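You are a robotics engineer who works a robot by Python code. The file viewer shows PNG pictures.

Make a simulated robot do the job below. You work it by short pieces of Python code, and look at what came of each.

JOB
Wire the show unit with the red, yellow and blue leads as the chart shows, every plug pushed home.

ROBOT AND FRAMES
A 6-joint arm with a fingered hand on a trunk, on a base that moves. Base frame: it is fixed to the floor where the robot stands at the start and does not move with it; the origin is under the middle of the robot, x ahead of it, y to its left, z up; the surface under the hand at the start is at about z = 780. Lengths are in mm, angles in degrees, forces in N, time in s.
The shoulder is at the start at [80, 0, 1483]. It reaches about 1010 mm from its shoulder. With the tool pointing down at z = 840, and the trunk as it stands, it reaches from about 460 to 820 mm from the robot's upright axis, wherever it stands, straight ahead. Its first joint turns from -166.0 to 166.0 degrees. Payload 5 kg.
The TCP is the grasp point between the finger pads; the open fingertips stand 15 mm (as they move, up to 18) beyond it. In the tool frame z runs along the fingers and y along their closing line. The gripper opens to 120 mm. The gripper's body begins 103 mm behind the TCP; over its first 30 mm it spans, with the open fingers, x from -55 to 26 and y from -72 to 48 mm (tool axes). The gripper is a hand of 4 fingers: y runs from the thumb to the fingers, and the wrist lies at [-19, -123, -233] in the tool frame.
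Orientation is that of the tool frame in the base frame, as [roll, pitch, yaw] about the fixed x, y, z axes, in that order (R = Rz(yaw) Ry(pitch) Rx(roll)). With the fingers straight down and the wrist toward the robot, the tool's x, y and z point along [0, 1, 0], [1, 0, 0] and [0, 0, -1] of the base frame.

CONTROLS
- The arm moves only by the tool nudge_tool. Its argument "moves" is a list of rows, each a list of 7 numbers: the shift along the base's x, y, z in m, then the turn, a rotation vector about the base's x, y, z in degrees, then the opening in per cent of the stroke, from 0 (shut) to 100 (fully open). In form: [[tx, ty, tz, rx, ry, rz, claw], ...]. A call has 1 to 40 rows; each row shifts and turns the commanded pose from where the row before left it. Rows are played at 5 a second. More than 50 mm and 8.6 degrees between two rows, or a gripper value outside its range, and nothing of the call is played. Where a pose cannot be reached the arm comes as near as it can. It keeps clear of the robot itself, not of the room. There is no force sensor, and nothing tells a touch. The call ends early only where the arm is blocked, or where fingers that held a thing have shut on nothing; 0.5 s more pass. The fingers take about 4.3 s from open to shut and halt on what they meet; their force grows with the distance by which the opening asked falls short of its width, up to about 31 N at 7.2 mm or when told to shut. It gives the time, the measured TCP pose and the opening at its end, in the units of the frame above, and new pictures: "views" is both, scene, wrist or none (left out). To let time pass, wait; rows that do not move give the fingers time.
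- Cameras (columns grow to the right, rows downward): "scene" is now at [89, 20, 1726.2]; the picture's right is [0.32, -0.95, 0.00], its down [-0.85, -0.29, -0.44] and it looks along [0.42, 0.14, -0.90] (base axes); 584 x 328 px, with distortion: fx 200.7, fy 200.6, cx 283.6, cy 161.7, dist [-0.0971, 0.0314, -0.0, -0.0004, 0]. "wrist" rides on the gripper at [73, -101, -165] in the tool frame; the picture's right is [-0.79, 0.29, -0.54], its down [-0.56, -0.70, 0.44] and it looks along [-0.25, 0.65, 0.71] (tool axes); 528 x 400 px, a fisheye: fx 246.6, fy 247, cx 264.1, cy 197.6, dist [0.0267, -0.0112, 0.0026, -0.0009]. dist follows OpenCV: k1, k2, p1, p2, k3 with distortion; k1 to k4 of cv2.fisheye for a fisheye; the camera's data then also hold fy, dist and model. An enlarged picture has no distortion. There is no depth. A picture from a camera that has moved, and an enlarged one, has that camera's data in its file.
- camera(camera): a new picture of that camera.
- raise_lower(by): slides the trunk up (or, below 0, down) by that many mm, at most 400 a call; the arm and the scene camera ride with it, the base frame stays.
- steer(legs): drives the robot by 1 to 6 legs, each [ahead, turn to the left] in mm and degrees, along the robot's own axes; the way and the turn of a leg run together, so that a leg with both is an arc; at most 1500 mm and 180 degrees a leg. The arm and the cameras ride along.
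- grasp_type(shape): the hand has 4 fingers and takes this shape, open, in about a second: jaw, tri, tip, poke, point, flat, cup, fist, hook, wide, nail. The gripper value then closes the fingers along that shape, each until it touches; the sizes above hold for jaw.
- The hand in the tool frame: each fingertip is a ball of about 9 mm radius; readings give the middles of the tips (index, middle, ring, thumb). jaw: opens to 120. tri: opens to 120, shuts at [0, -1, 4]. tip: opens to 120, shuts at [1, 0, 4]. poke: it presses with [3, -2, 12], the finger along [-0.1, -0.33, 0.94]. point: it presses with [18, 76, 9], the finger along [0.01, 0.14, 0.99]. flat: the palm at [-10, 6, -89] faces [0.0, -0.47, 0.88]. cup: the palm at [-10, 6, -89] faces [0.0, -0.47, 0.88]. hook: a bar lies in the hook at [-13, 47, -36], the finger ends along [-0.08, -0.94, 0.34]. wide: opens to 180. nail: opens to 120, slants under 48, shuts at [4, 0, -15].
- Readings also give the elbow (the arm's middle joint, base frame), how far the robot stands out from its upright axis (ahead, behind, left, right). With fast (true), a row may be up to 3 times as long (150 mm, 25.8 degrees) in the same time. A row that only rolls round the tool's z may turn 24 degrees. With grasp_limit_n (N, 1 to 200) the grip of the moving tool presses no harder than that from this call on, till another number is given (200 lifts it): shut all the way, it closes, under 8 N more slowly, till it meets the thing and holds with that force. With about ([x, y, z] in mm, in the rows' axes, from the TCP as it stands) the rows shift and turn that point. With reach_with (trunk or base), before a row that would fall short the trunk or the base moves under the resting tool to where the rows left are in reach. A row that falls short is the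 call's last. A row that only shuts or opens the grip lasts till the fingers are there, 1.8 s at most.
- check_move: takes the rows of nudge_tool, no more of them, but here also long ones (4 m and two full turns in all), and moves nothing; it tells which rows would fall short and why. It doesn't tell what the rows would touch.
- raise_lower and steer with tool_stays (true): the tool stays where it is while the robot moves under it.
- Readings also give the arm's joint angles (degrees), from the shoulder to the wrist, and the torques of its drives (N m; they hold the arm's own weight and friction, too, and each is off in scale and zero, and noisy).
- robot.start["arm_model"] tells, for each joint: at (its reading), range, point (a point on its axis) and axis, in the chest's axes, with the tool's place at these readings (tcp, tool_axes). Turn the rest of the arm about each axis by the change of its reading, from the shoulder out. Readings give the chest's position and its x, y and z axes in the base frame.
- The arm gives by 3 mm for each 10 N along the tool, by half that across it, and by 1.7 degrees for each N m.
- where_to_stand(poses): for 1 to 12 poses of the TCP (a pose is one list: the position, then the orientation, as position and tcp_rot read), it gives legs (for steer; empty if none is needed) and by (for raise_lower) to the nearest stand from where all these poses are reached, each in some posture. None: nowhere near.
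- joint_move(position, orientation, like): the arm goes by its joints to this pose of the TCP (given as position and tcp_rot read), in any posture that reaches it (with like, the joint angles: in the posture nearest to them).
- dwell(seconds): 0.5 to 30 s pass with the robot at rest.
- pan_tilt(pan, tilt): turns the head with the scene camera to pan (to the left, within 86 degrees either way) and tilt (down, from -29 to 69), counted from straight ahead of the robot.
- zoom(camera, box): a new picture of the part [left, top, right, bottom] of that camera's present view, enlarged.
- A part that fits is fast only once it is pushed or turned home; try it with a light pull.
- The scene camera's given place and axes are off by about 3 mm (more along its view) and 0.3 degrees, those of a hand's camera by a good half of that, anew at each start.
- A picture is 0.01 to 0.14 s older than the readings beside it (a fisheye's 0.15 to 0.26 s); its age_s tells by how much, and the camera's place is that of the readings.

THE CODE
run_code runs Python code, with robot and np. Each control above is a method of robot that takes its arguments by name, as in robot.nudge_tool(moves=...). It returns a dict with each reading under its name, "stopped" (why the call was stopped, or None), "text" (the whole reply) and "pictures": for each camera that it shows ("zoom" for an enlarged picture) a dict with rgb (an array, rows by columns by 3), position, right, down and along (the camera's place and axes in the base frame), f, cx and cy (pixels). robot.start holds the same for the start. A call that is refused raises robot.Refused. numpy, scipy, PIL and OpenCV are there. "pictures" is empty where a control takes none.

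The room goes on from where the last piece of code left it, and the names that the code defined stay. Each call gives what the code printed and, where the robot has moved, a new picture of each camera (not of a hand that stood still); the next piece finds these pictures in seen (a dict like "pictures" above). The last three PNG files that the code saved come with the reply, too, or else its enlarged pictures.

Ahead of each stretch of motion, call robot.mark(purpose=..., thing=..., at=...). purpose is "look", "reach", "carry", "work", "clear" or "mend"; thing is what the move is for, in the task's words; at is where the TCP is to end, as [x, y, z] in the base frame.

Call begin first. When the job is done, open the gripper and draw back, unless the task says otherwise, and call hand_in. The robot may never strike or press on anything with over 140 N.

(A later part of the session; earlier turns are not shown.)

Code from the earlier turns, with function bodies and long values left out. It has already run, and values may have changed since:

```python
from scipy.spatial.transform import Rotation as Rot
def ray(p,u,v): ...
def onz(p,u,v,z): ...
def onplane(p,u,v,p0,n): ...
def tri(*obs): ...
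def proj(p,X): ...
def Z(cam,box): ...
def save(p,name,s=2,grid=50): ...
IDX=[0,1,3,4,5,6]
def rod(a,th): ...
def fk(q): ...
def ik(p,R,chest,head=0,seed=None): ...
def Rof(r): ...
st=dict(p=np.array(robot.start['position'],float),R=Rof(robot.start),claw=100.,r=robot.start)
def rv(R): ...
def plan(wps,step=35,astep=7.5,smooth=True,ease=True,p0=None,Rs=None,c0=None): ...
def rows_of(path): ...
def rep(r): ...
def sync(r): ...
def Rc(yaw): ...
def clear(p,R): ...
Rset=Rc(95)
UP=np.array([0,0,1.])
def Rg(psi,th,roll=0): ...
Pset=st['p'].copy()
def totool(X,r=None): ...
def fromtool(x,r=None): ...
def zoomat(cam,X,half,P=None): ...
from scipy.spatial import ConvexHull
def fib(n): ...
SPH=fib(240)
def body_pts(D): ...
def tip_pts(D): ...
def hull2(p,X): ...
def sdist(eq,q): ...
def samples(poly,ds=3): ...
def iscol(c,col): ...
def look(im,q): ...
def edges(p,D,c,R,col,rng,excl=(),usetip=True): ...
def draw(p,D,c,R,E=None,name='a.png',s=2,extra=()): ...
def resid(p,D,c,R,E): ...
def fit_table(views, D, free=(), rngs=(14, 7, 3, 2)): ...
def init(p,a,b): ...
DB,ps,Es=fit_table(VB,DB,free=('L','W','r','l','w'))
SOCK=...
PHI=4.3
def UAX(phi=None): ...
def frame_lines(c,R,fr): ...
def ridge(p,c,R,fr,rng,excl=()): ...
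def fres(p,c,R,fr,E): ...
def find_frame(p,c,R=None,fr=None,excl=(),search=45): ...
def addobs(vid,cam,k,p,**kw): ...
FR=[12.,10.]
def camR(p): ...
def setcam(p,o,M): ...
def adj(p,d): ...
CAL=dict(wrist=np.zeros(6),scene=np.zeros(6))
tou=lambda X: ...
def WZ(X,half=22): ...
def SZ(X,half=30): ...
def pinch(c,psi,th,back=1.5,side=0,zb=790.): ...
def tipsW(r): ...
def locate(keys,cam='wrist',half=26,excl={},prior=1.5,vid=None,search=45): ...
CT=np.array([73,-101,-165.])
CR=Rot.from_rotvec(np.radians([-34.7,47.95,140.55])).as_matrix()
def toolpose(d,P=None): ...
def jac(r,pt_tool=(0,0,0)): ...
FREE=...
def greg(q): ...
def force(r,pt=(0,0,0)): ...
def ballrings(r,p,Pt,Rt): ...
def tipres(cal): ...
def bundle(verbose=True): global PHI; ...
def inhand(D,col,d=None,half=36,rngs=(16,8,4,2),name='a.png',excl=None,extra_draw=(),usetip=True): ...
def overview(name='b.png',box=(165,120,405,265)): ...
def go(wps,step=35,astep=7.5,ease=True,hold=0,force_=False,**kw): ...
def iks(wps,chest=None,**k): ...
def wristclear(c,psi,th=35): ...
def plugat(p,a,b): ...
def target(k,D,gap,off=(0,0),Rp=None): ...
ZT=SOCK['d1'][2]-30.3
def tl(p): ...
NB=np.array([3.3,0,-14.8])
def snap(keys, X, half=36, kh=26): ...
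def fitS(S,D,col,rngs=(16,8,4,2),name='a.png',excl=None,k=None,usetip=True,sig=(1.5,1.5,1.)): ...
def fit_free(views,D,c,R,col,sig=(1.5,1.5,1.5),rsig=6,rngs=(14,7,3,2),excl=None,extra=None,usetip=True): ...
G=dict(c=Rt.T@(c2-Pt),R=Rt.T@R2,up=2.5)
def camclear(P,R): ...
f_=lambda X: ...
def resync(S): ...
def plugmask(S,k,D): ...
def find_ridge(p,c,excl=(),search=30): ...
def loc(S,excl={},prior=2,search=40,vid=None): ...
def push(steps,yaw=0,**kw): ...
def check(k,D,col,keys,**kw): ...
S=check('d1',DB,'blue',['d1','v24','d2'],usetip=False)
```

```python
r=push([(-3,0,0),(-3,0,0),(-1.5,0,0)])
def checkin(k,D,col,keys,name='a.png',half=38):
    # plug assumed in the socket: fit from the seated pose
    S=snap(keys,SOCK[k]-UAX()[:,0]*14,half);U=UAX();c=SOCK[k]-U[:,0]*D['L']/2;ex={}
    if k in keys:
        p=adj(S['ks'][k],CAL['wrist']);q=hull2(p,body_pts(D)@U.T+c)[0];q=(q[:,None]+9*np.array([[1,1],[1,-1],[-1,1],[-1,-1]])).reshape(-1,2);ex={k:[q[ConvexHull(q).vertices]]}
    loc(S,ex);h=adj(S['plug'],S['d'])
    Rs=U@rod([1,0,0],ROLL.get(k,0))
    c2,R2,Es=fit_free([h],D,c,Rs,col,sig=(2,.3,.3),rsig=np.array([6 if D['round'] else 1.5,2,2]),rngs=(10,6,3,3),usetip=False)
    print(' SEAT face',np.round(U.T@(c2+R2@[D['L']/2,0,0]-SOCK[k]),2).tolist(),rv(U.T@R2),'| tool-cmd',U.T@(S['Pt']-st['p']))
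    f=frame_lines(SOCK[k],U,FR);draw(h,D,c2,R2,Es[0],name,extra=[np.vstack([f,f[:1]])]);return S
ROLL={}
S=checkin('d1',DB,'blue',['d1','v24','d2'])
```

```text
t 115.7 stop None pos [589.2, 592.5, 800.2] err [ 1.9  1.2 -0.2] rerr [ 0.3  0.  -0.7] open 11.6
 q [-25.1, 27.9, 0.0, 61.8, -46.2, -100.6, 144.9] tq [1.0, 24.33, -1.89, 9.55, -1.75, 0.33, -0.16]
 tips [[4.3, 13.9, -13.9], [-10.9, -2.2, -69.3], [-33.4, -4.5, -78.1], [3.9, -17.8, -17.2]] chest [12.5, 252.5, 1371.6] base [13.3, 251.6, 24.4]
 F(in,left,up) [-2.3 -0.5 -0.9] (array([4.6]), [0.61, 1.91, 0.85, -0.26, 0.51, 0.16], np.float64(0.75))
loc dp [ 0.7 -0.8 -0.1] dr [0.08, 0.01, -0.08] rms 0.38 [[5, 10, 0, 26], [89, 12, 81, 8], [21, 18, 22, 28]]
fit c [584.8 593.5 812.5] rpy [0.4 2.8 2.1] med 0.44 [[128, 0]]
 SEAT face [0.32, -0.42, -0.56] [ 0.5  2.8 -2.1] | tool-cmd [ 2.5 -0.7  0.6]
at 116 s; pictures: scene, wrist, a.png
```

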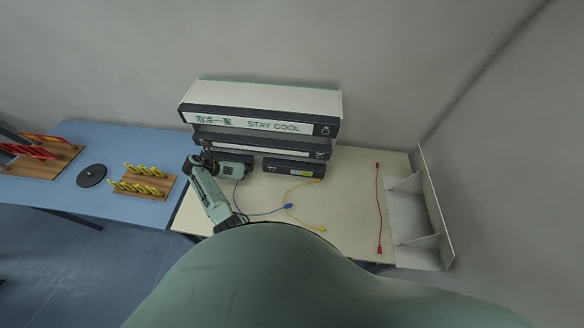

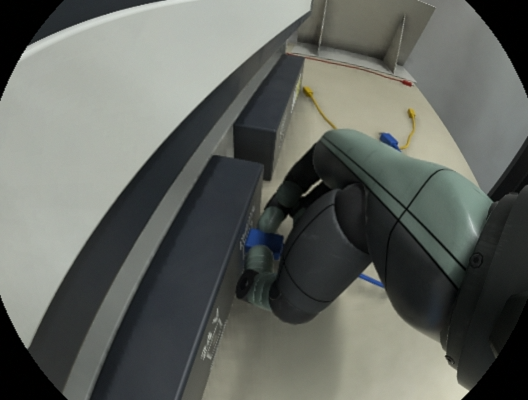

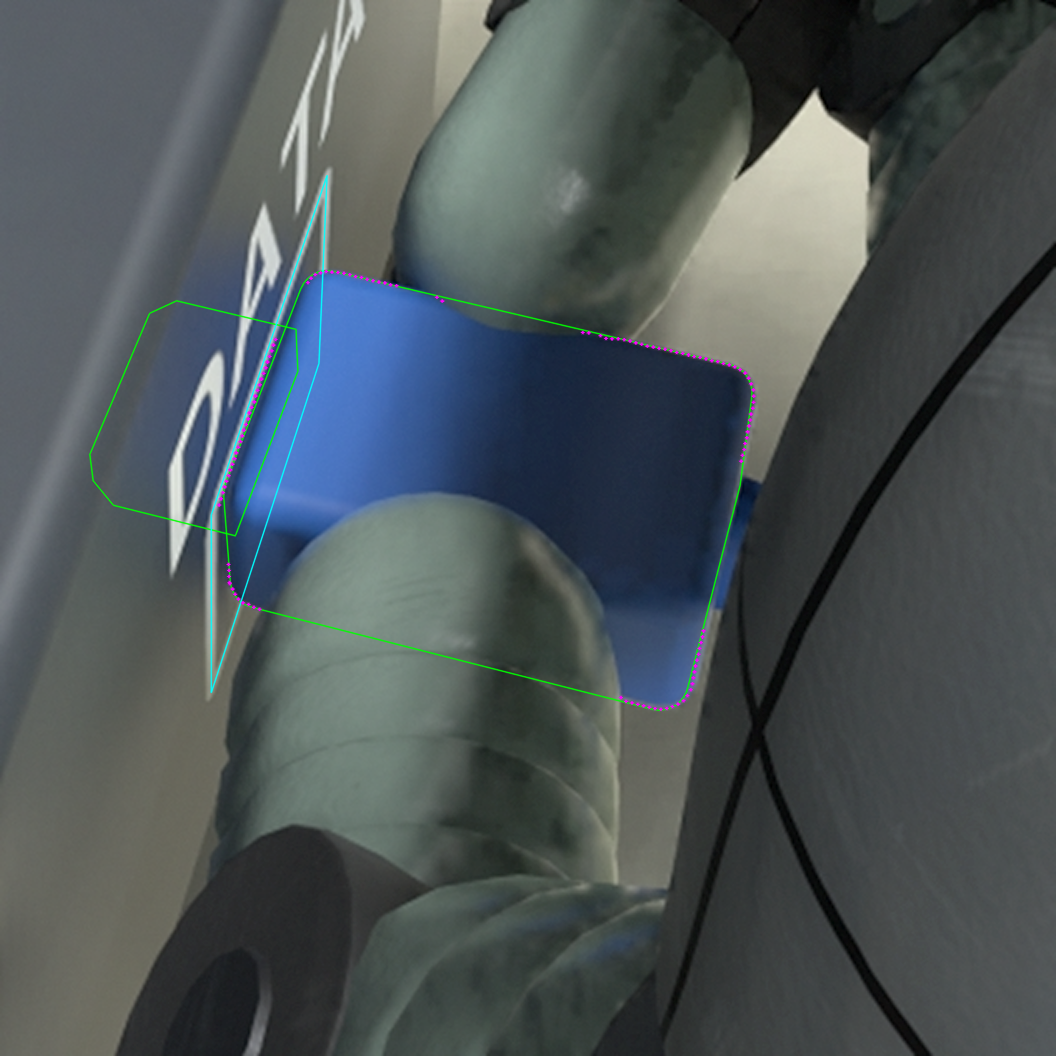

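```python
r=push([(-1.3,0,0),(-1.2,0,0)])
S=checkin('d1',DB,'blue',['d1','v24','d2'])
```

```text
t 116.3 stop None pos [589.4, 593.2, 800.7] err [4.6 2.  0.3] rerr [ 0.6  0.1 -0.8] open 11.4
 q [-25.1, 27.6, 0.0, 62.4, -46.1, -100.8, 144.7] tq [-0.16, 23.2, -1.73, 9.1, -1.76, -0.66, -0.26]
 tips [[4.3, 13.9, -13.9], [-10.9, -2.2, -69.3], [-33.4, -4.5, -78.1], [3.5, -17.1, -17.0]] chest [12.9, 252.7, 1370.1] base [13.3, 251.6, 24.5]
 F(in,left,up) [ 2.5  0.2 -2.9] (array([0.6]), [-0.55, 0.88, 0.39, -0.27, -0.49, 0.06], np.float64(0.75))
loc dp [-0.4 -1.6  1.1] dr [-0.01, -0.04, -0.07] rms 0.45 [[54, 5, 0, 26], [90, 13, 82, 10], [21, 23, 22, 29]]
fit c [584.7 593.6 812.3] rpy [0.5 0.8 2.5] med 0.31 [[117, 0]]
 SEAT face [0.16, -0.23, -0.25] [ 0.5  0.7 -1.7] | tool-cmd [ 3.5 -0.5  0.2]
at 116 s; pictures: scene, wrist, a.png
```

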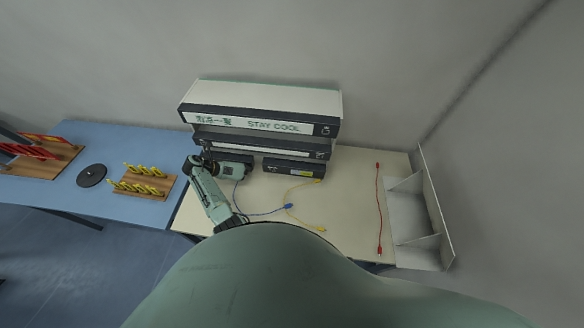

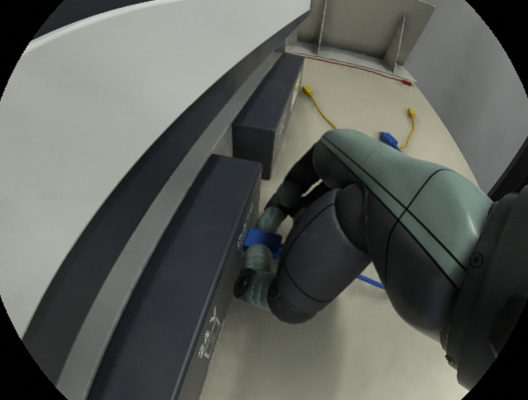

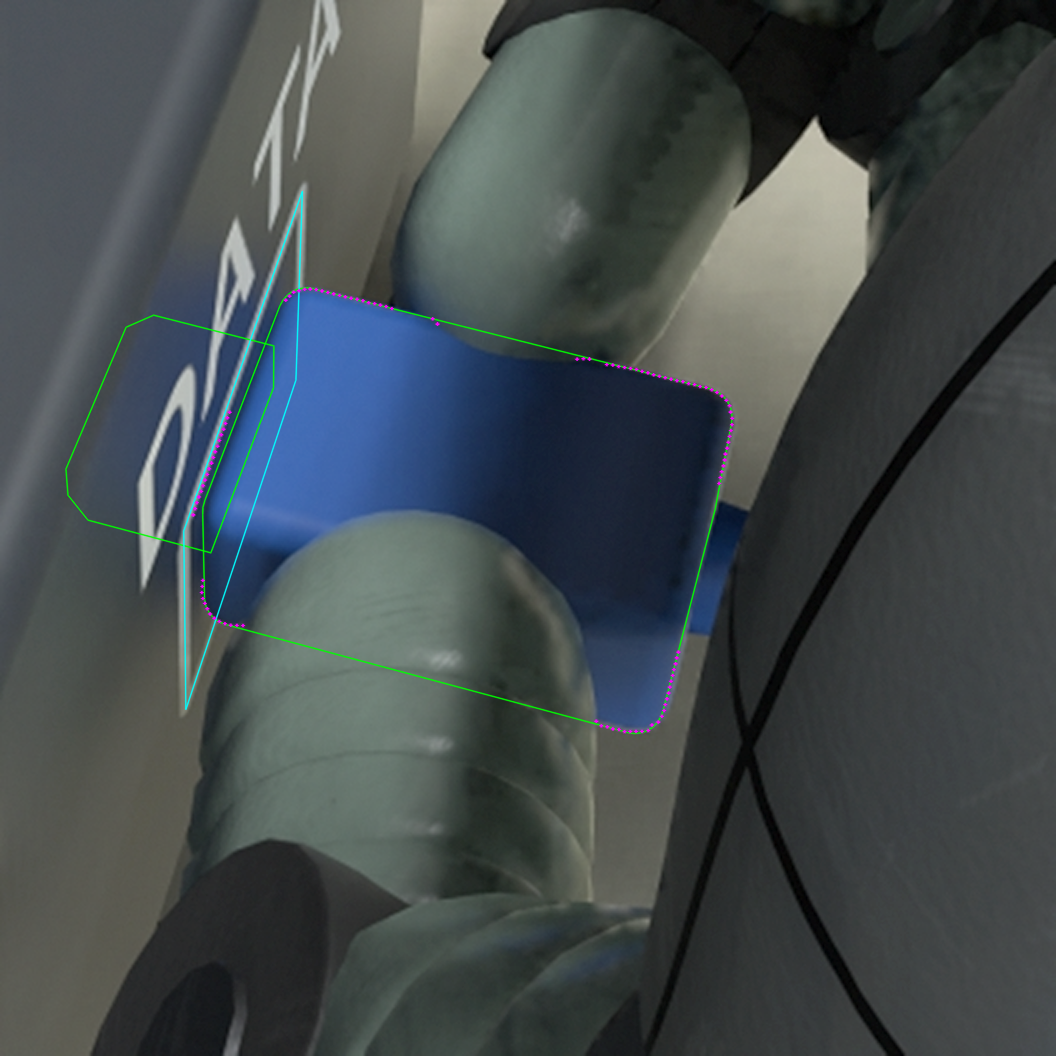

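```python
def npose(c,psi,th=31,back=1.5,roll=-2.5,zb=8.3):
    R=Rg(psi,th,roll);b=np.r_[c[:2],ZT+zb]+rod(UP,psi)@[-back,0,0];return b-R@np.array([3.6,-1.,-15.3]),R
def spose(k,th=31):
    R=Rg(PHI,th,-2.5);return SOCK[k]+UAX()@[-16,0,3]-R@NB,R
POS=dict(blue2=npose([455,335],-59),d2=spose('d2'),ynear=npose([383,178],-93),out=spose('out'),hdr=spose('hdr'),y2=npose([480,230],-50),redfar=npose([768,-68],-8),v24=spose('v24'),red2=npose([400,330],-110),lbin=spose('lbin'),chart=(Pset,Rset))
for zc in (1371,1470):
    print('chest z',zc)
    for n,(p_,R_) in POS.items():
        print(' ',n,[(o[0][IDX].round().astype(int).tolist(),round(o[1])) for o in ik(p_,R_,[13,252,zc],24.5)[:2]])
```

```text
chest z 1371
  blue2 [([-5, 5, 86, 144, 115, -5], 65), ([-5, 5, 87, -37, -115, 172], 66)]
  d2 [([-13, 11, 86, -49, -95, 127], 0), ([-13, 11, 86, 131, 95, -52], 0)]
  ynear [([22, -4, 97, 149, 115, 2], 85), ([20, -3, 95, -31, -115, -172], 86)]
  out [([14, 7, 118, -43, -96, 91], 0), ([14, 7, 118, 137, 96, -89], 0)]
  hdr [([14, 21, 129, -48, -114, 72], 0), ([14, 21, 129, 132, 114, -108], 0)]
  y2 [([7, 5, 89, -45, -115, 154], 14), ([7, 5, 89, 135, 115, -26], 14)]
  redfar [([44, 38, 38, -46, -48, 111], 0), ([44, 38, 38, 134, 48, -69], 0)]
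  v24 [([-31, 40, 40, -46, -97, 153], 0), ([-31, 40, 40, 134, 97, -27], 0)]
  red2 [([10, 48, 2, 2, -113, -133], 63), ([15, 48, 5, -164, 115, 49], 94)]
  lbin [([-35, 50, 46, -48, -110, 144], 0), ([-35, 50, 46, 132, 110, -36], 0)]
  chart [([72, 74, 17, 11, -115, -139], 49), ([74, 74, 17, -164, 115, 41], 52)]
chest z 1470
  blue2 [([-5, 17, 57, 152, 114, 6], 0), ([-5, 18, 55, -28, -114, -172], 5)]
  d2 [([-13, 14, 66, -49, -83, 141], 0), ([-13, 14, 66, 131, 83, -39], 0)]
  ynear [([22, 11, 63, -24, -115, -167], 21), ([22, 11, 63, 156, 115, 13], 21)]
  out [([14, 2, 106, -43, -84, 102], 0), ([14, 2, 106, 137, 83, -78], 0)]
  hdr [([14, 11, 122, -44, -102, 85], 0), ([14, 11, 122, 136, 102, -95], 0)]
  y2 [([7, 10, 67, -40, -105, 167], 0), ([7, 10, 67, 140, 105, -13], 0)]
  redfar [([46, 44, 12, -64, -31, 135], 36), ([46, 44, 12, 116, 31, -45], 36)]
  v24 [([-30, 46, 12, -46, -76, 168], 22), ([-30, 46, 12, 134, 76, -12], 22)]
  red2 [([10, 27, 37, 1, -115, -135], 13), ([15, 27, 39, -164, 115, 49], 70)]
  lbin [([-35, 58, 12, -44, -92, 162], 4), ([-35, 58, 12, 136, 92, -18], 4)]
  chart [([72, 51, 50, 11, -115, -138], 18), ([74, 51, 51, -164, 115, 43], 24)]
at 116 s; pictures: none, as the robot has not moved
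```

```python
U=UAX();st['p']=S['Pt']-U[:,0]*1.5;st['R']=S['Rt']
Pb=st['p']+U@[-22,0,32]
robot.mark(purpose='clear',thing='blue lead, first plug',at=Pb.tolist())
r=robot.nudge_tool(moves=[[0,0,0,0,0,0,25]]);st['claw']=25;rep(r)
r=go([(st['p']+U@[-4,0,14],None),(Pb,None)],step=12)
S=checkin('d1',DB,'blue',['d1','v24','d2'])
HANDPTS=[((0,20,-5),14),((0,-25,-5),14),((8,50,-45),14),((-15,35,-80),18),((-45,25,-90),20),((10,20,-100),20),((5,-55,-40),15),((5,-50,-90),22),((-35,-10,-55),14),((-15,-30,-120),38),((-19,-70,-165),36),((-19,-123,-233),56),((79,-111,-176),19),((40,-100,-180),12)]
def uclear(X):
    e=tou(X);d=np.array([max(-e[0],0),max(-412-e[1],e[1]-212,0),max(X[2]-1147,0)]);return np.linalg.norm(d) if d.any() else -e[0]
def hclear(p,R): return round(min(uclear(p+R@np.array(x))-rr for x,rr in HANDPTS)),round(min((p+R@np.array(x))[2]-rr for x,rr in HANDPTS)-ZT)
def fkw(q,chest):
    a,b,pts=fk(q);C=rod(UP,st['r']['robot x, y, heading'][2]);return C@a+chest,C@b
ch=np.array([13,252,1511.])
for A,B in [(([430,580,1000],Rg(4,31)),([400,350,900],Rg(-50,31))),(([400,560,1000],Rg(10,31)),([400,400,980],Rg(-20,31))),(([420,540,1000],Rg(40,31)),([420,400,980],Rg(0,31)))]:
    qa,ea=ik(*A,ch,24.5,seed=r['joint angles'])[0];qb,eb=ik(*B,ch,24.5,seed=[-5,10,0,70,140,110,-10])[0];print(qa,ea.round(),qb,eb.round())
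    print([(fkw(qa+(qb-qa)*t,ch)[0].round().tolist(),hclear(*fkw(qa+(qb-qa)*t,ch))) for t in np.linspace(0,1,9)])
```

```text
t 117.8 stop None pos [587.6, 591.2, 800.6] err [ 0.8  0.4 -0. ] rerr [0.1 0.  0.1] open 31.0
 q [-25.1, 27.6, 0.0, 62.3, -46.1, -100.9, 144.8] tq [0.93, 23.15, -1.46, 8.84, -1.51, -0.2, -0.25]
 tips [[3.6, 24.8, -15.1], [-11.4, -5.1, -55.9], [-32.6, -8.4, -65.6], [2.8, -26.0, -15.9]] chest [12.4, 252.5, 1370.2] base [13.2, 251.5, 24.5]
t 119.3 stop None pos [566.4, 590.4, 832.2] err [ 1.5  1.2 -0.4] rerr [0.1 0.  0.1] open 30.5
 q [-26.7, 24.7, 0.0, 72.4, -47.2, -106.9, 140.6] tq [0.68, 20.92, -2.0, 8.88, -1.51, -0.15, -0.39]
 tips [[3.6, 24.8, -15.1], [-11.4, -5.1, -55.9], [-32.6, -8.4, -65.6], [2.8, -25.3, -15.9]] chest [12.4, 252.5, 1370.2] base [13.2, 251.5, 24.5]
skip d1 [3, 8, 3, 22]
skip d1 [3, 8, 3, 22]
loc dp [ 1.3 -0.3 -0.7] dr [-0.01, -0.1, -0.13] rms 0.15 [[73, 12, 67, 12], [23, 24, 23, 25]]
fit c [585.7 593.7 812.2] rpy [-1.4 -1.5  3.6] med 0.24 [[148, 0]]
 SEAT face [1.23, 0.14, 0.18] [-1.4 -1.5 -0.5] | tool-cmd [ 1.5 -0.2 -1.4]
[ -39.4    8.3    0.    99.1  -50.1 -115.   139.1] 22.0 [-13.   -3.8   0.   95.9 145.5 115.   -4.3] 54.0
[([437.0, 579.0, 992.0], (149, 199)), ([428.0, 715.0, 945.0], (122, 146)), ([395.0, 826.0, 991.0], (125, 185)), ([402.0, 863.0, 1103.0], (113, 251)), ([472.0, 804.0, 1204.0], (61, 287)), ([567.0, 668.0, 1221.0], (21, 275)), ([615.0, 507.0, 1131.0], (-27, 249)), ([561.0, 385.0, 984.0], (36, 152)), ([411.0, 337.0, 874.0], (152, 78))]
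[ -42.3    2.     0.   107.2  -50.6 -115.   135.3] 17.0 [-25.   -9.5   0.  114.6 133.4 115.  -31.3] 44.0
[([406.0, 558.0, 994.0], (180, 202)), ([385.0, 701.0, 964.0], (158, 166)), ([335.0, 814.0, 1023.0], (179, 222)), ([317.0, 853.0, 1145.0], (192, 308)), ([363.0, 808.0, 1264.0], (173, 328)), ([454.0, 695.0, 1307.0], (135, 325)), ([531.0, 559.0, 1242.0], (95, 322)), ([526.0, 447.0, 1098.0], (74, 263)), ([413.0, 388.0, 964.0], (182, 170))]
[-35.6  -9.5   0.  120.7 -45.1 -94.5 110. ] 0.0 [-25.8  -9.1   0.  116.8 130.1 113.5 -47.7] 0.0
[([420.0, 540.0, 1000.0], (152, 208)), ([386.0, 677.0, 1010.0], (148, 215)), ([343.0, 769.0, 1089.0], (177, 290)), ([335.0, 789.0, 1206.0], (190, 344)), ([380.0, 737.0, 1303.0], (188, 342)), ([460.0, 634.0, 1326.0], (161, 339)), ([524.0, 521.0, 1252.0], (115, 337)), ([519.0, 438.0, 1111.0], (80, 293)), ([420.0, 400.0, 980.0], (179, 188))]
at 119 s; pictures: scene, wrist, a.png
```

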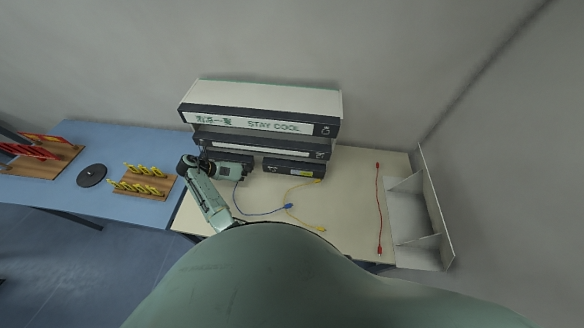

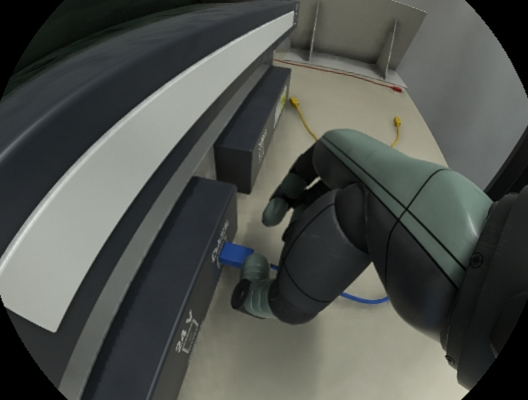

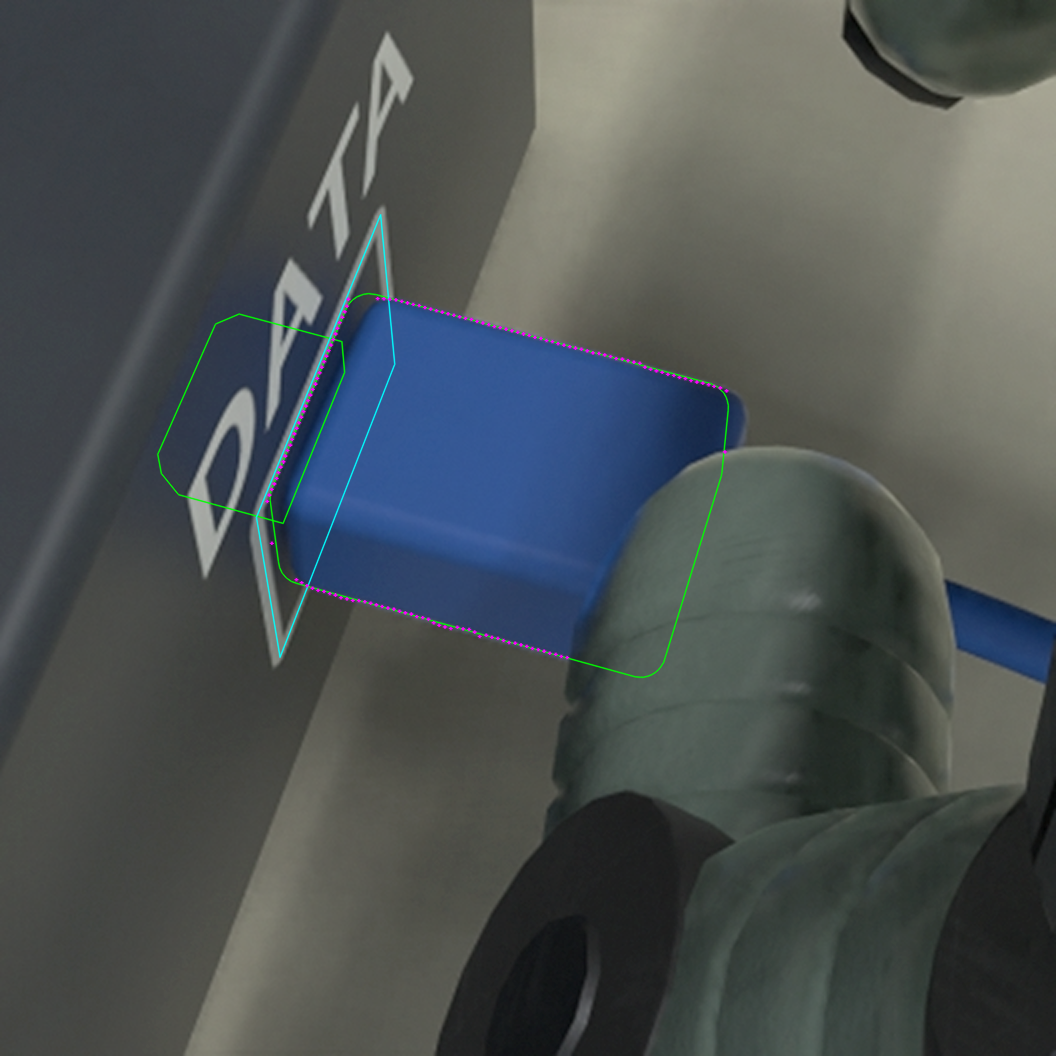

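```python
FREE.append((r['joint angles'],r['joint torques']))
st['p']=(S['Pt']+np.array(r['position']))/2
P2,R2_=npose([455,335],-59)
robot.mark(purpose='reach',thing='blue lead, second plug',at=P2.tolist())
r=robot.raise_lower(by=160);st['p']=st['p']+[0,0,160];rep(r)
ch=np.array(r['chest position']);qa=np.array(r['joint angles'])
qb,eb=ik(P2+[0,0,40],R2_,ch,24.5,seed=[-5,10,0,70,150,110,0])[0];print(qa,qb,eb)
from scipy.interpolate import PchipInterpolator
def jpath(keys,ch,step=42,astep=8):
    keys=np.array(keys,float);f=PchipInterpolator(np.linspace(0,1,len(keys)),keys);ts=np.linspace(0,1,600);Q=f(ts);F=[fkw(q,ch) for q in Q]
    d=[max(np.linalg.norm(F[i+1][0]-F[i][0])/step,np.linalg.norm(rv(F[i+1][1]@F[i][1].T))/astep,np.abs(Q[i+1]-Q[i]).max()/14) for i in range(len(F)-1)]
    s=np.r_[0,np.cumsum(d)];n=int(np.ceil(s[-1]));w=np.r_[.5,np.ones(n-1),.5];tt=np.interp(np.cumsum(w)/w.sum()*s[-1],s,ts)
    off=st['p']-F[0][0];dR=st['R']@F[0][1].T
    return [(fkw(f(t),ch)[0]+off,dR@fkw(f(t),ch)[1],st['claw']) for t in tt],f(tt)
keys=[qa,[-32,6,0,88,-10,-68,110],[-34,-6,0,95,45,-28,65],[-32,-8,0,93,90,0,35],[-26,-7,0,88,125,32,15],[-15,3,0,73,147,75,8],qb]
path,Q=jpath(keys,ch);print(len(path));print(np.array([np.r_[p,hclear(p,R),q[IDX]] for (p,R,c),q in zip(path,Q)]).round(0))
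if len(path)<=40: print(robot.check_move(moves=rows_of(path))['text'])
```

```text
t 121.8 stop None pos [565.7, 590.2, 991.5] err [-0.7  0.4 -0.2] rerr [0.1 0.  0.1] open 30.5
 q [-26.7, 24.7, 0.0, 72.3, -47.2, -106.9, 140.7] tq [0.33, 22.21, -1.61, 9.54, -1.55, -0.2, -0.35]
 tips [[3.6, 24.8, -15.1], [-11.4, -5.1, -55.9], [-32.6, -8.4, -65.6], [2.8, -25.3, -15.9]] chest [13.1, 251.5, 1532.3] base [13.2, 251.5, 24.5]
[ -26.7   24.7    0.    72.3  -47.2 -106.9  140.7] [ -4.9  19.2   0.   49.2 152.9 109.5   8.9] 3.021583124668092e-13
39
[[ 561.  599.  980.   25.  188.  -27.   23.   74.  -45. -104.  139.]
 [ 548.  619.  959.   35.  165.  -28.   21.   76.  -42. -100.  136.]
 [ 532.  639.  940.   46.  145.  -29.   18.   78.  -37.  -95.  133.]
 [ 513.  660.  924.   58.  128.  -29.   16.   80.  -33.  -90.  129.]
 [ 493.  681.  911.   69.  114.  -30.   13.   82.  -29.  -86.  125.]
 [ 470.  703.  902.   83.  103.  -31.   11.   84.  -24.  -81.  121.]
 [ 445.  723.  896.   98.   95.  -31.    9.   86.  -19.  -76.  117.]
 [ 420.  743.  894.  116.   91.  -32.    7.   87.  -13.  -71.  113.]
 [ 394.  762.  895.  135.   92.  -32.    5.   89.   -8.  -66.  108.]
 [ 367.  779.  902.  155.   97.  -33.    3.   90.   -1.  -61.  103.]
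 [ 341.  794.  913.  176.  107.  -33.    1.   91.    6.  -55.   97.]
 [ 317.  807.  929.  196.  121.  -33.   -0.   92.   13.  -50.   91.]
 [ 297.  817.  950.  213.  131.  -34.   -2.   93.   21.  -44.   84.]
 [ 282.  824.  976.  224.  144.  -34.   -4.   94.   30.  -38.   77.]
 [ 277.  828. 1005.  230.  162.  -34.   -6.   95.   40.  -31.   69.]
 [ 284.  829. 1034.  224.  180.  -34.   -6.   95.   50.  -25.   61.]
 [ 303.  824. 1058.  208.  194.  -34.   -7.   95.   62.  -18.   53.]
 [ 330.  812. 1071.  186.  200.  -33.   -8.   94.   73.  -11.   46.]
 [ 362.  795. 1074.  160.  199.  -32.   -8.   93.   83.   -5.   39.]
 [ 396.  777. 1070.  135.  194.  -32.   -8.   93.   92.    2.   34.]
 [ 428.  755. 1058.  112.  183.  -31.   -8.   92.  100.    8.   29.]
 [ 456.  731. 1040.   94.  167.  -30.   -8.   91.  108.   14.   24.]
 [ 480.  706. 1017.   80.  150.  -29.   -8.   90.  114.   19.   21.]
 [ 499.  679.  992.   70.  130.  -28.   -7.   89.  119.   25.   18.]
 [ 513.  651.  965.   60.  110.  -26.   -7.   88.  124.   30.   15.]
 [ 524.  622.  937.   54.   91.  -25.   -7.   87.  128.   36.   14.]
 [ 532.  593.  910.   51.   73.  -24.   -6.   86.  132.   42.   12.]
 [ 537.  565.  884.   51.   57.  -22.   -5.   84.  135.   48.   11.]
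 [ 539.  538.  860.   54.   43.  -21.   -3.   82.  138.   54.   10.]
 [ 537.  511.  839.   55.   31.  -19.   -2.   80.  141.   60.    9.]
 [ 532.  486.  820.   58.   14.  -18.    0.   77.  144.   66.    8.]
 [ 525.  460.  805.   64.    1.  -16.    2.   75.  146.   72.    8.]
 [ 515.  435.  794.   72.   -9.  -14.    4.   72.  148.   78.    8.]
 [ 504.  412.  787.   82.  -14.  -13.    6.   68.  149.   84.    8.]
 [ 492.  391.  784.   89.  -15.  -11.    9.   65.  150.   89.    8.]
 [ 480.  372.  786.   80.  -11.   -9.   11.   61.  151.   95.    8.]
 [ 469.  355.  793.   68.   -1.   -8.   14.   57.  152.  101.    8.]
 [ 459.  340.  806.   54.   14.   -6.   17.   52.  153.  107.    9.]
 [ 455.  333.  815.   47.   22.   -5.   19.   49.  153.  109.    9.]]
every row is in reach
fingertips at the last pose, as now bent (base frame): [[432.0, 325.0, 831.0], [440.0, 369.0, 858.0], [431.0, 391.0, 855.0], [473.0, 351.0, 830.0]]
at 122 s; pictures: scene, wrist
```

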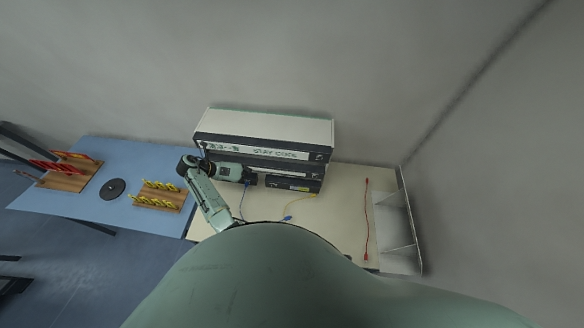

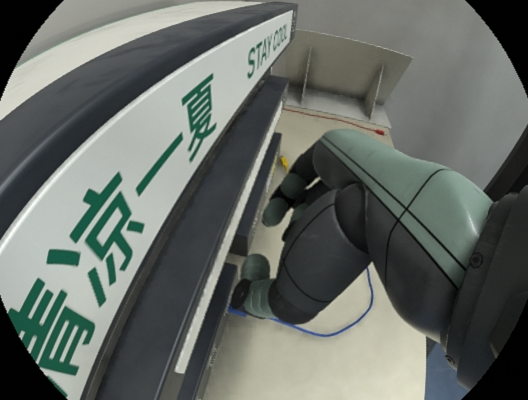

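```python
qb,eb=ik(P2+[0,0,45],R2_,ch,24.5,seed=qb)[0]
keys=[qa,[-30,3,0,93,-10,-68,108],[-29,-9,0,100,45,-28,62],[-27,-12,0,101,90,0,30],[-23,-12,0,102,125,32,10],[-14,-2,0,90,147,75,3],qb]
path,Q=jpath(keys,ch);print(len(path));T=np.array([np.r_[p,hclear(p,R),q[IDX]] for (p,R,c),q in zip(path,Q)]).round(0);print(T[::2],T[-1])
ck=robot.check_move(moves=rows_of(path))['text'];print(ck)
```

```text
39
[[ 561.  597.  980.   26.  188.  -27.   23.   74.  -45. -105.  139.]
 [ 532.  631.  943.   47.  148.  -28.   17.   80.  -38.  -95.  132.]
 [ 494.  667.  918.   69.  120.  -29.   11.   86.  -29.  -86.  124.]
 [ 449.  704.  906.   96.  106.  -30.    7.   90.  -19.  -76.  116.]
 [ 402.  739.  908.  129.  105.  -30.    2.   94.   -8.  -66.  106.]
 [ 356.  768.  928.  163.  123.  -30.   -2.   96.    6.  -55.   94.]
 [ 321.  789.  969.  192.  148.  -30.   -5.   98.   22.  -44.   81.]
 [ 310.  796. 1027.  200.  183.  -29.   -9.  100.   41.  -31.   65.]
 [ 337.  783. 1083.  179.  219.  -28.  -11.  100.   63.  -17.   49.]
 [ 391.  747. 1111.  136.  235.  -27.  -12.  101.   85.   -4.   33.]
 [ 452.  703. 1111.   93.  232.  -26.  -12.  101.  102.    9.   22.]
 [ 499.  652. 1082.   67.  209.  -24.  -12.  102.  117.   22.   14.]
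 [ 527.  598. 1035.   51.  176.  -23.  -12.  102.  127.   35.    9.]
 [ 544.  550.  982.   43.  140.  -20.  -10.  100.  135.   48.    6.]
 [ 549.  506.  929.   46.  109.  -17.   -7.   96.  142.   60.    4.]
 [ 543.  464.  885.   48.   78.  -14.   -3.   91.  147.   73.    3.]
 [ 527.  424.  849.   61.   45.  -12.    2.   84.  149.   85.    3.]
 [ 503.  388.  821.   78.   22.   -9.    8.   73.  151.   95.    4.]
 [ 475.  355.  812.   60.   17.   -7.   14.   61.  152.  104.    6.]
 [ 455.  333.  820.   47.   27.   -5.   19.   51.  153.  111.    8.]] [455. 333. 820.  47.  27.  -5.  19.  51. 153. 111.   8.]
every row is in reach
fingertips at the last pose, as now bent (base frame): [[433.0, 325.0, 836.0], [441.0, 370.0, 862.0], [431.0, 392.0, 860.0], [474.0, 352.0, 834.0]]
at 122 s; pictures: scene, wrist
```

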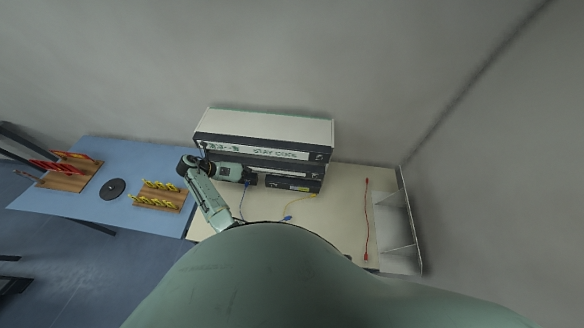

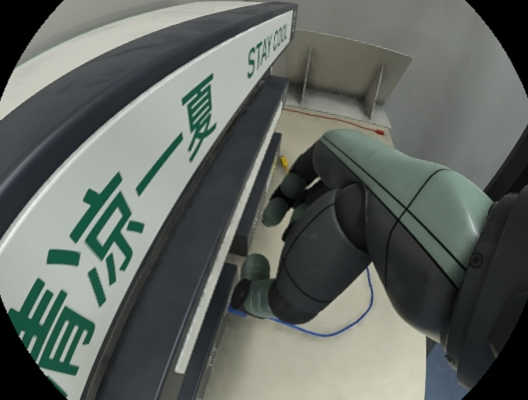

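```python
def play(path,**kw):
    rows=rows_of(path);ck=robot.check_move(moves=rows)['text']
    if not ck.startswith('every'): raise RuntimeError(ck)
    r=robot.nudge_tool(moves=rows,**kw);st['p'],st['R'],st['claw']=path[-1];rep(r)
    if r['stopped'] or np.linalg.norm(np.array(r['position'])-st['p'])>12: print(r['text'])
    return r
pth=path[:29]+plan([(P2+[0,0,40],R2_,25)],step=40,astep=8,p0=path[28][0],Rs=path[28][1],ease=False)
print(len(pth),[hclear(p,R) for p,R,c in pth[26:]])
r=play(pth);FREE.append((r['joint angles'],r['joint torques']))
W=robot.camera(camera='wrist')['pictures']['wrist'];h=adj(zoomat('wrist',[455,335,788],45,W),CAL['wrist']);save(h,'a.png')
```

```text
39 [(43, 140), (43, 123), (46, 109), (53, 107), (61, 100), (68, 90), (76, 80), (84, 71), (91, 62), (87, 52), (73, 43), (60, 34), (47, 23)]
t 130.1 stop None pos [454.2, 333.1, 814.5] err [-1.1  1.8 -1. ] rerr [ 0.5 -0.   0.2] open 29.9
 q [-4.7, 18.6, 0.0, 50.3, 152.9, 109.6, 8.3] tq [0.4, 16.26, -1.65, 6.47, -0.72, 1.6, -0.37]
 tips [[3.6, 24.8, -15.1], [-11.3, -4.6, -55.2], [-32.6, -8.4, -65.6], [2.8, -25.3, -15.9]] chest [13.2, 252.5, 1531.1] base [13.2, 251.5, 24.5]
at 130 s; pictures: scene, wrist, a.png
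```

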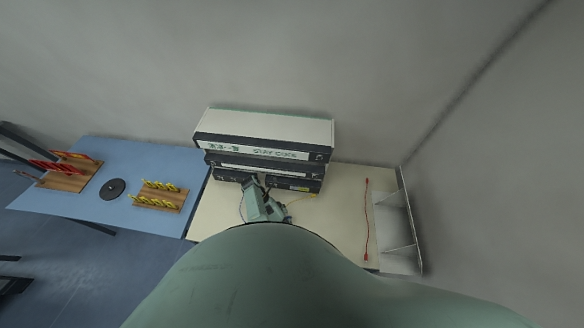

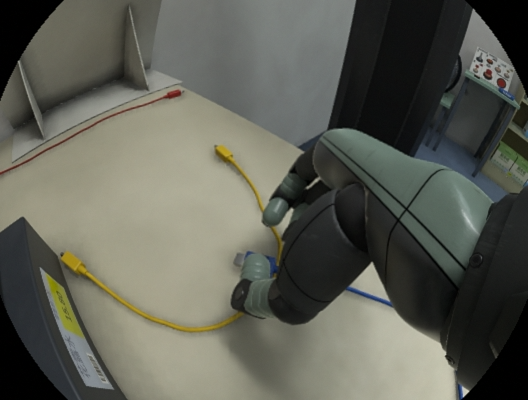

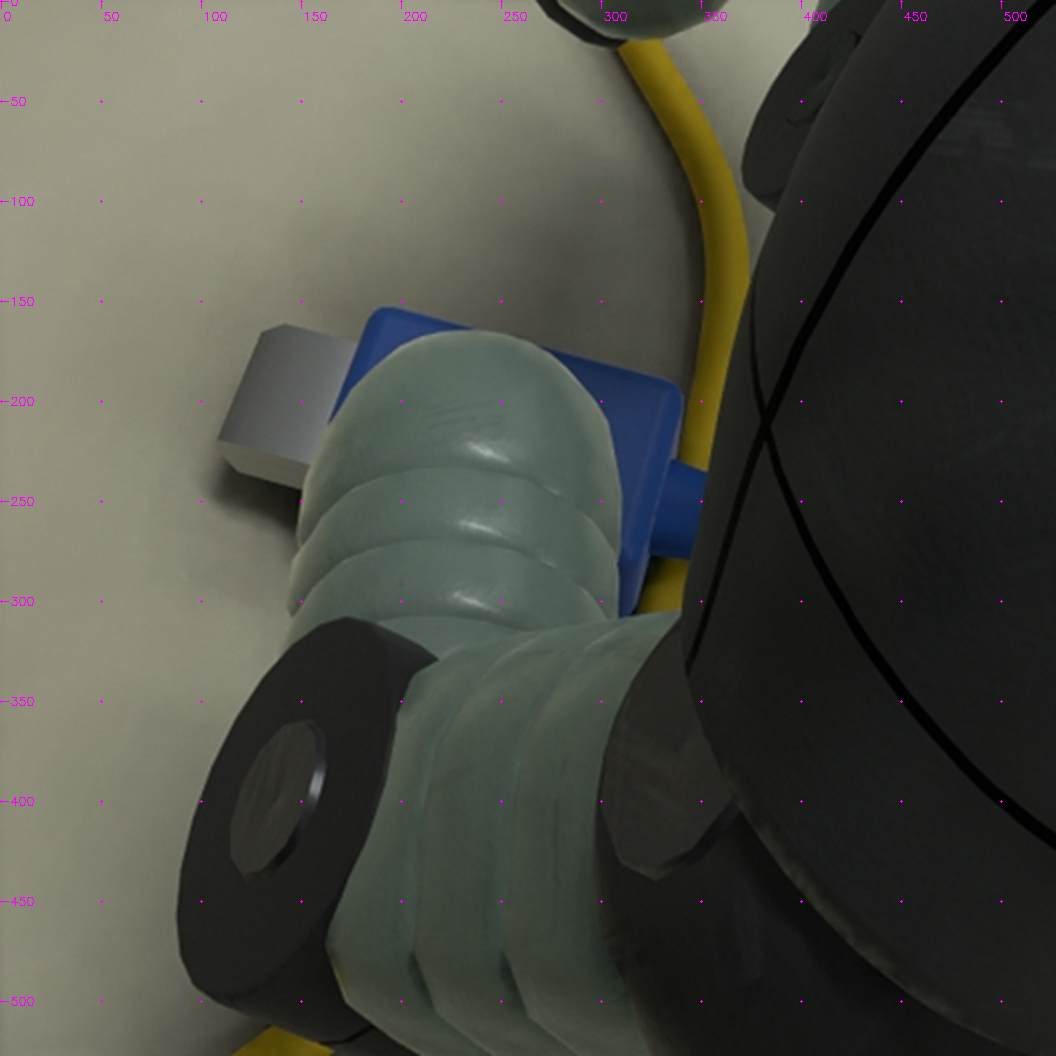

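```python
def thumbmask(p,r=None,m=1.2):
    r=r or st['r'];t=np.array(r['fingertips'][3]);q=tl(p)
    X=np.vstack([t+(10+m)*SPH,t+[1.5,-29,-18]+(11.5+m)*SPH]);return hull2(q,X)[0]
def est_tool(r,W,wc=1):
    Pc,Rc_=toolpose(CAL['wrist'],W)
    P=(Pc+np.array(r['position'])+wc*st['p'])/(2+wc);R=Rot.from_matrix([Rc_,Rof(r)]+[st['R']]*wc).mean().as_matrix();return P,R
def camfrom(p,P,R): return adj(setcam(p,P+R@CT,R@CR),CAL['wrist'])
def seeplug(D,col,c,psi,wc=1,half=36,name='a.png',rngs=(16,8,3,2)):
    r=st['r'];W=robot.camera(camera='wrist')['pictures']['wrist'];raw=zoomat('wrist',np.r_[c[:2],ZT+6],half,W)
    P,R=est_tool(r,W,wc);h=camfrom(raw,P,R);c0=np.r_[c[:2],ZT+D['H']/2]
    c2,R2,Es=fit_free([h],D,c0,rod(UP,psi),col,sig=(4,4,.3),rsig=np.array([1.5,2.5,8]),rngs=rngs,excl=[[thumbmask(raw)]],usetip=not D['round'])
    draw(h,D,c2,R2,Es[0],name,extra=ballrings(r,h,P,R));print(' tool-cmd',P-st['p'])
    return P,R,c2,R2,np.degrees(np.arctan2(R2[1,0],R2[0,0]))
x,y,psi=init(h,(250,222),(125,199));print(x,y,psi)
P,R,c2,R2,psi=seeplug(DB,'blue',[x,y],-59)
```

```text
452.97372628330584 332.4484661062007 -51.15614101328872
fit c [455.1 335.2 788.6] rpy [ -0.2   1.6 -57.7] med 0.23 [[66, 63]]
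 tool-cmd [-0.5  0.5 -0.7]
at 130 s; pictures: a.png
```

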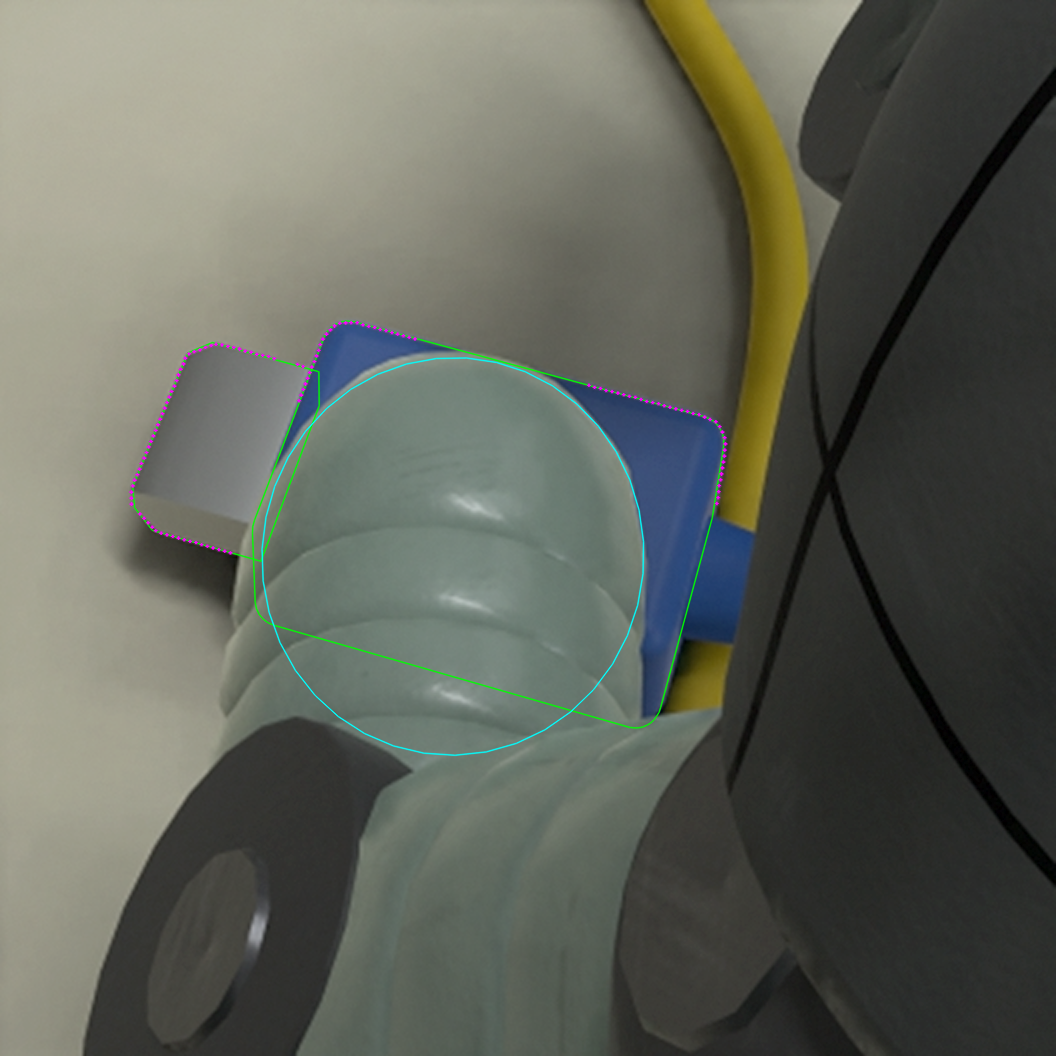

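```python
st['p'],st['R']=P,R
cP=c2;Pn,Rn=npose(cP,psi,roll=-3,zb=7.6,back=1)
r=go([(Pn+[0,0,12],Rn,24),(Pn,Rn,24,6)],step=16)
print(force(r,(2,0,-3)))
P,R,c2,R2,psi=seeplug(DB,'blue',cP,psi,wc=0,half=42)
def relballs(P,R,c2,R2): print(' balls in plug frame',[R2.T@(P+R@np.array(st['r']['fingertips'][i])-c2) for i in (0,3)])
relballs(P,R,c2,R2)
```

```text
t 131.7 stop None pos [455.7, 330.3, 776.4] err [ 0.1 -0.7  1.6] rerr [ 0.1 -0.2  0.1] open 29.9
 q [-5.0, 25.2, 0.0, 31.3, 153.5, 98.8, 13.5] tq [0.65, 17.09, -2.16, 5.58, -0.46, 1.29, -0.42]
 tips [[3.6, 24.8, -15.1], [-11.3, -4.6, -55.2], [-32.6, -8.4, -65.6], [2.7, -23.3, -17.2]] chest [12.7, 252.6, 1532.2] base [13.2, 251.5, 24.5]
(array([-0.1,  0.3,  2.6]), array([1.3]), [0.24, -1.18, -0.01, 0.24, -0.36, -0.1], np.float64(0.75))
fit c [458.5 334.4 788.1] rpy [ -0.2   2.2 -52.7] med 0.26 [[161, 67]]
 tool-cmd [-0.  -0.4  1.6]
 balls in plug frame [array([ -5.7, -28.2,   4. ]), array([-3.2, 19.9,  3.3])]
at 132 s; pictures: scene, wrist, a.png
```

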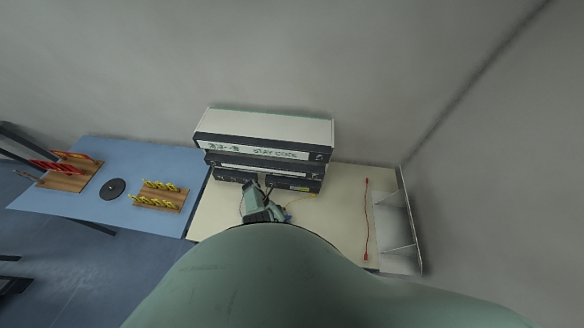

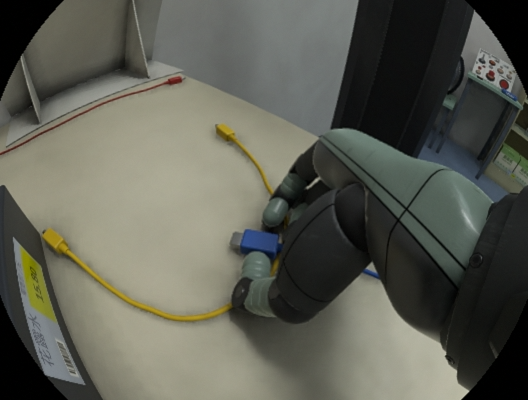

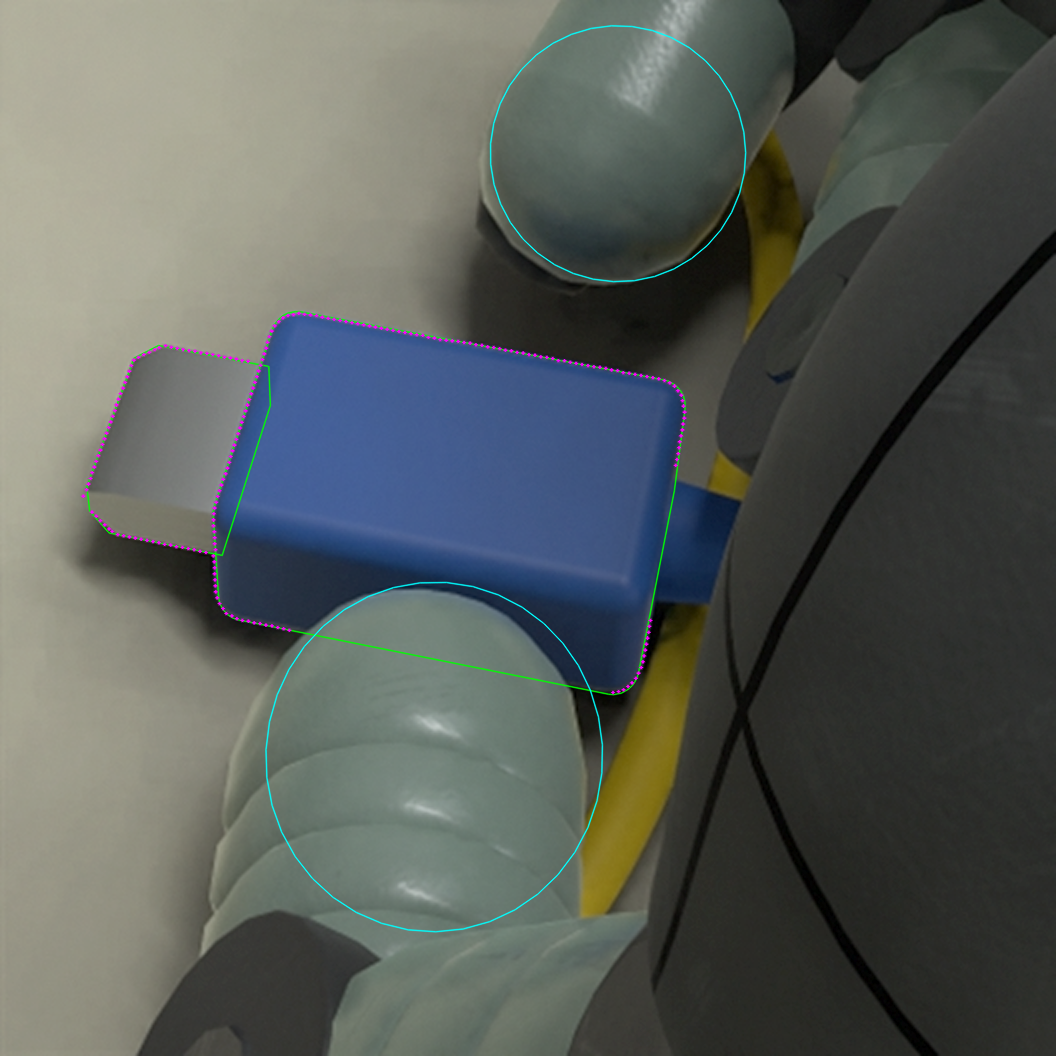

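```python
zc=st['p'][2];st['p']=np.r_[P[:2],zc]
cP=c2;Pn,Rn=npose(cP,psi,roll=-2.5,zb=7.0,back=1)
r=go([(Pn,Rn,23)],step=4,astep=3)
r=robot.nudge_tool(moves=[[0,0,0,0,0,0,0]],grasp_limit_n=6);st['claw']=0;rep(r)
print(force(r,(2,0,-3)))
P,R,c2,R2,psi=seeplug(DB,'blue',cP,psi,wc=0,half=42);relballs(P,R,c2,R2)
```

```text
t 132.5 stop None pos [458.0, 331.0, 776.4] err [-1.5  0.6  2.2] rerr [ 0.1 -0.  -0.2] open 28.6
 q [-5.8, 21.9, 0.0, 37.2, 151.0, 99.1, 9.4] tq [0.94, 17.35, -1.78, 5.89, -0.64, 1.13, -0.49]
 tips [[4.0, 23.2, -16.1], [-11.3, -4.6, -55.2], [-32.6, -8.4, -65.6], [2.7, -23.3, -17.2]] chest [11.8, 252.3, 1532.4] base [13.2, 251.5, 24.5]
t 134.0 stop None pos [459.5, 329.8, 775.9] err [-0.  -0.6  1.7] rerr [ 0.1  0.1 -0.4] open 13.3
 q [-5.8, 22.1, 0.0, 36.8, 151.0, 99.0, 9.5] tq [0.12, 16.96, -1.95, 5.2, -0.45, 1.51, -0.39]
 tips [[4.5, 14.1, -15.3], [-10.9, -4.7, -61.6], [-33.7, -7.5, -72.0], [4.0, -18.9, -17.0]] chest [13.4, 252.3, 1531.1] base [13.2, 251.5, 24.5]
(array([ 0.8, -0.4,  1.3]), array([1.1]), [-0.29, -0.48, -0.72, 0.35, -0.07, -0.07], np.float64(0.75))
fit c [461.9 334.  788.3] rpy [ -0.6   1.3 -44.7] med 0.3 [[139, 70]]
 tool-cmd [ 0.1 -0.7  1.4]
 balls in plug frame [array([ -4.6, -17.3,   3.1]), array([-1. , 15.5,  3.3])]
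at 134 s; pictures: scene, wrist, a.png
```

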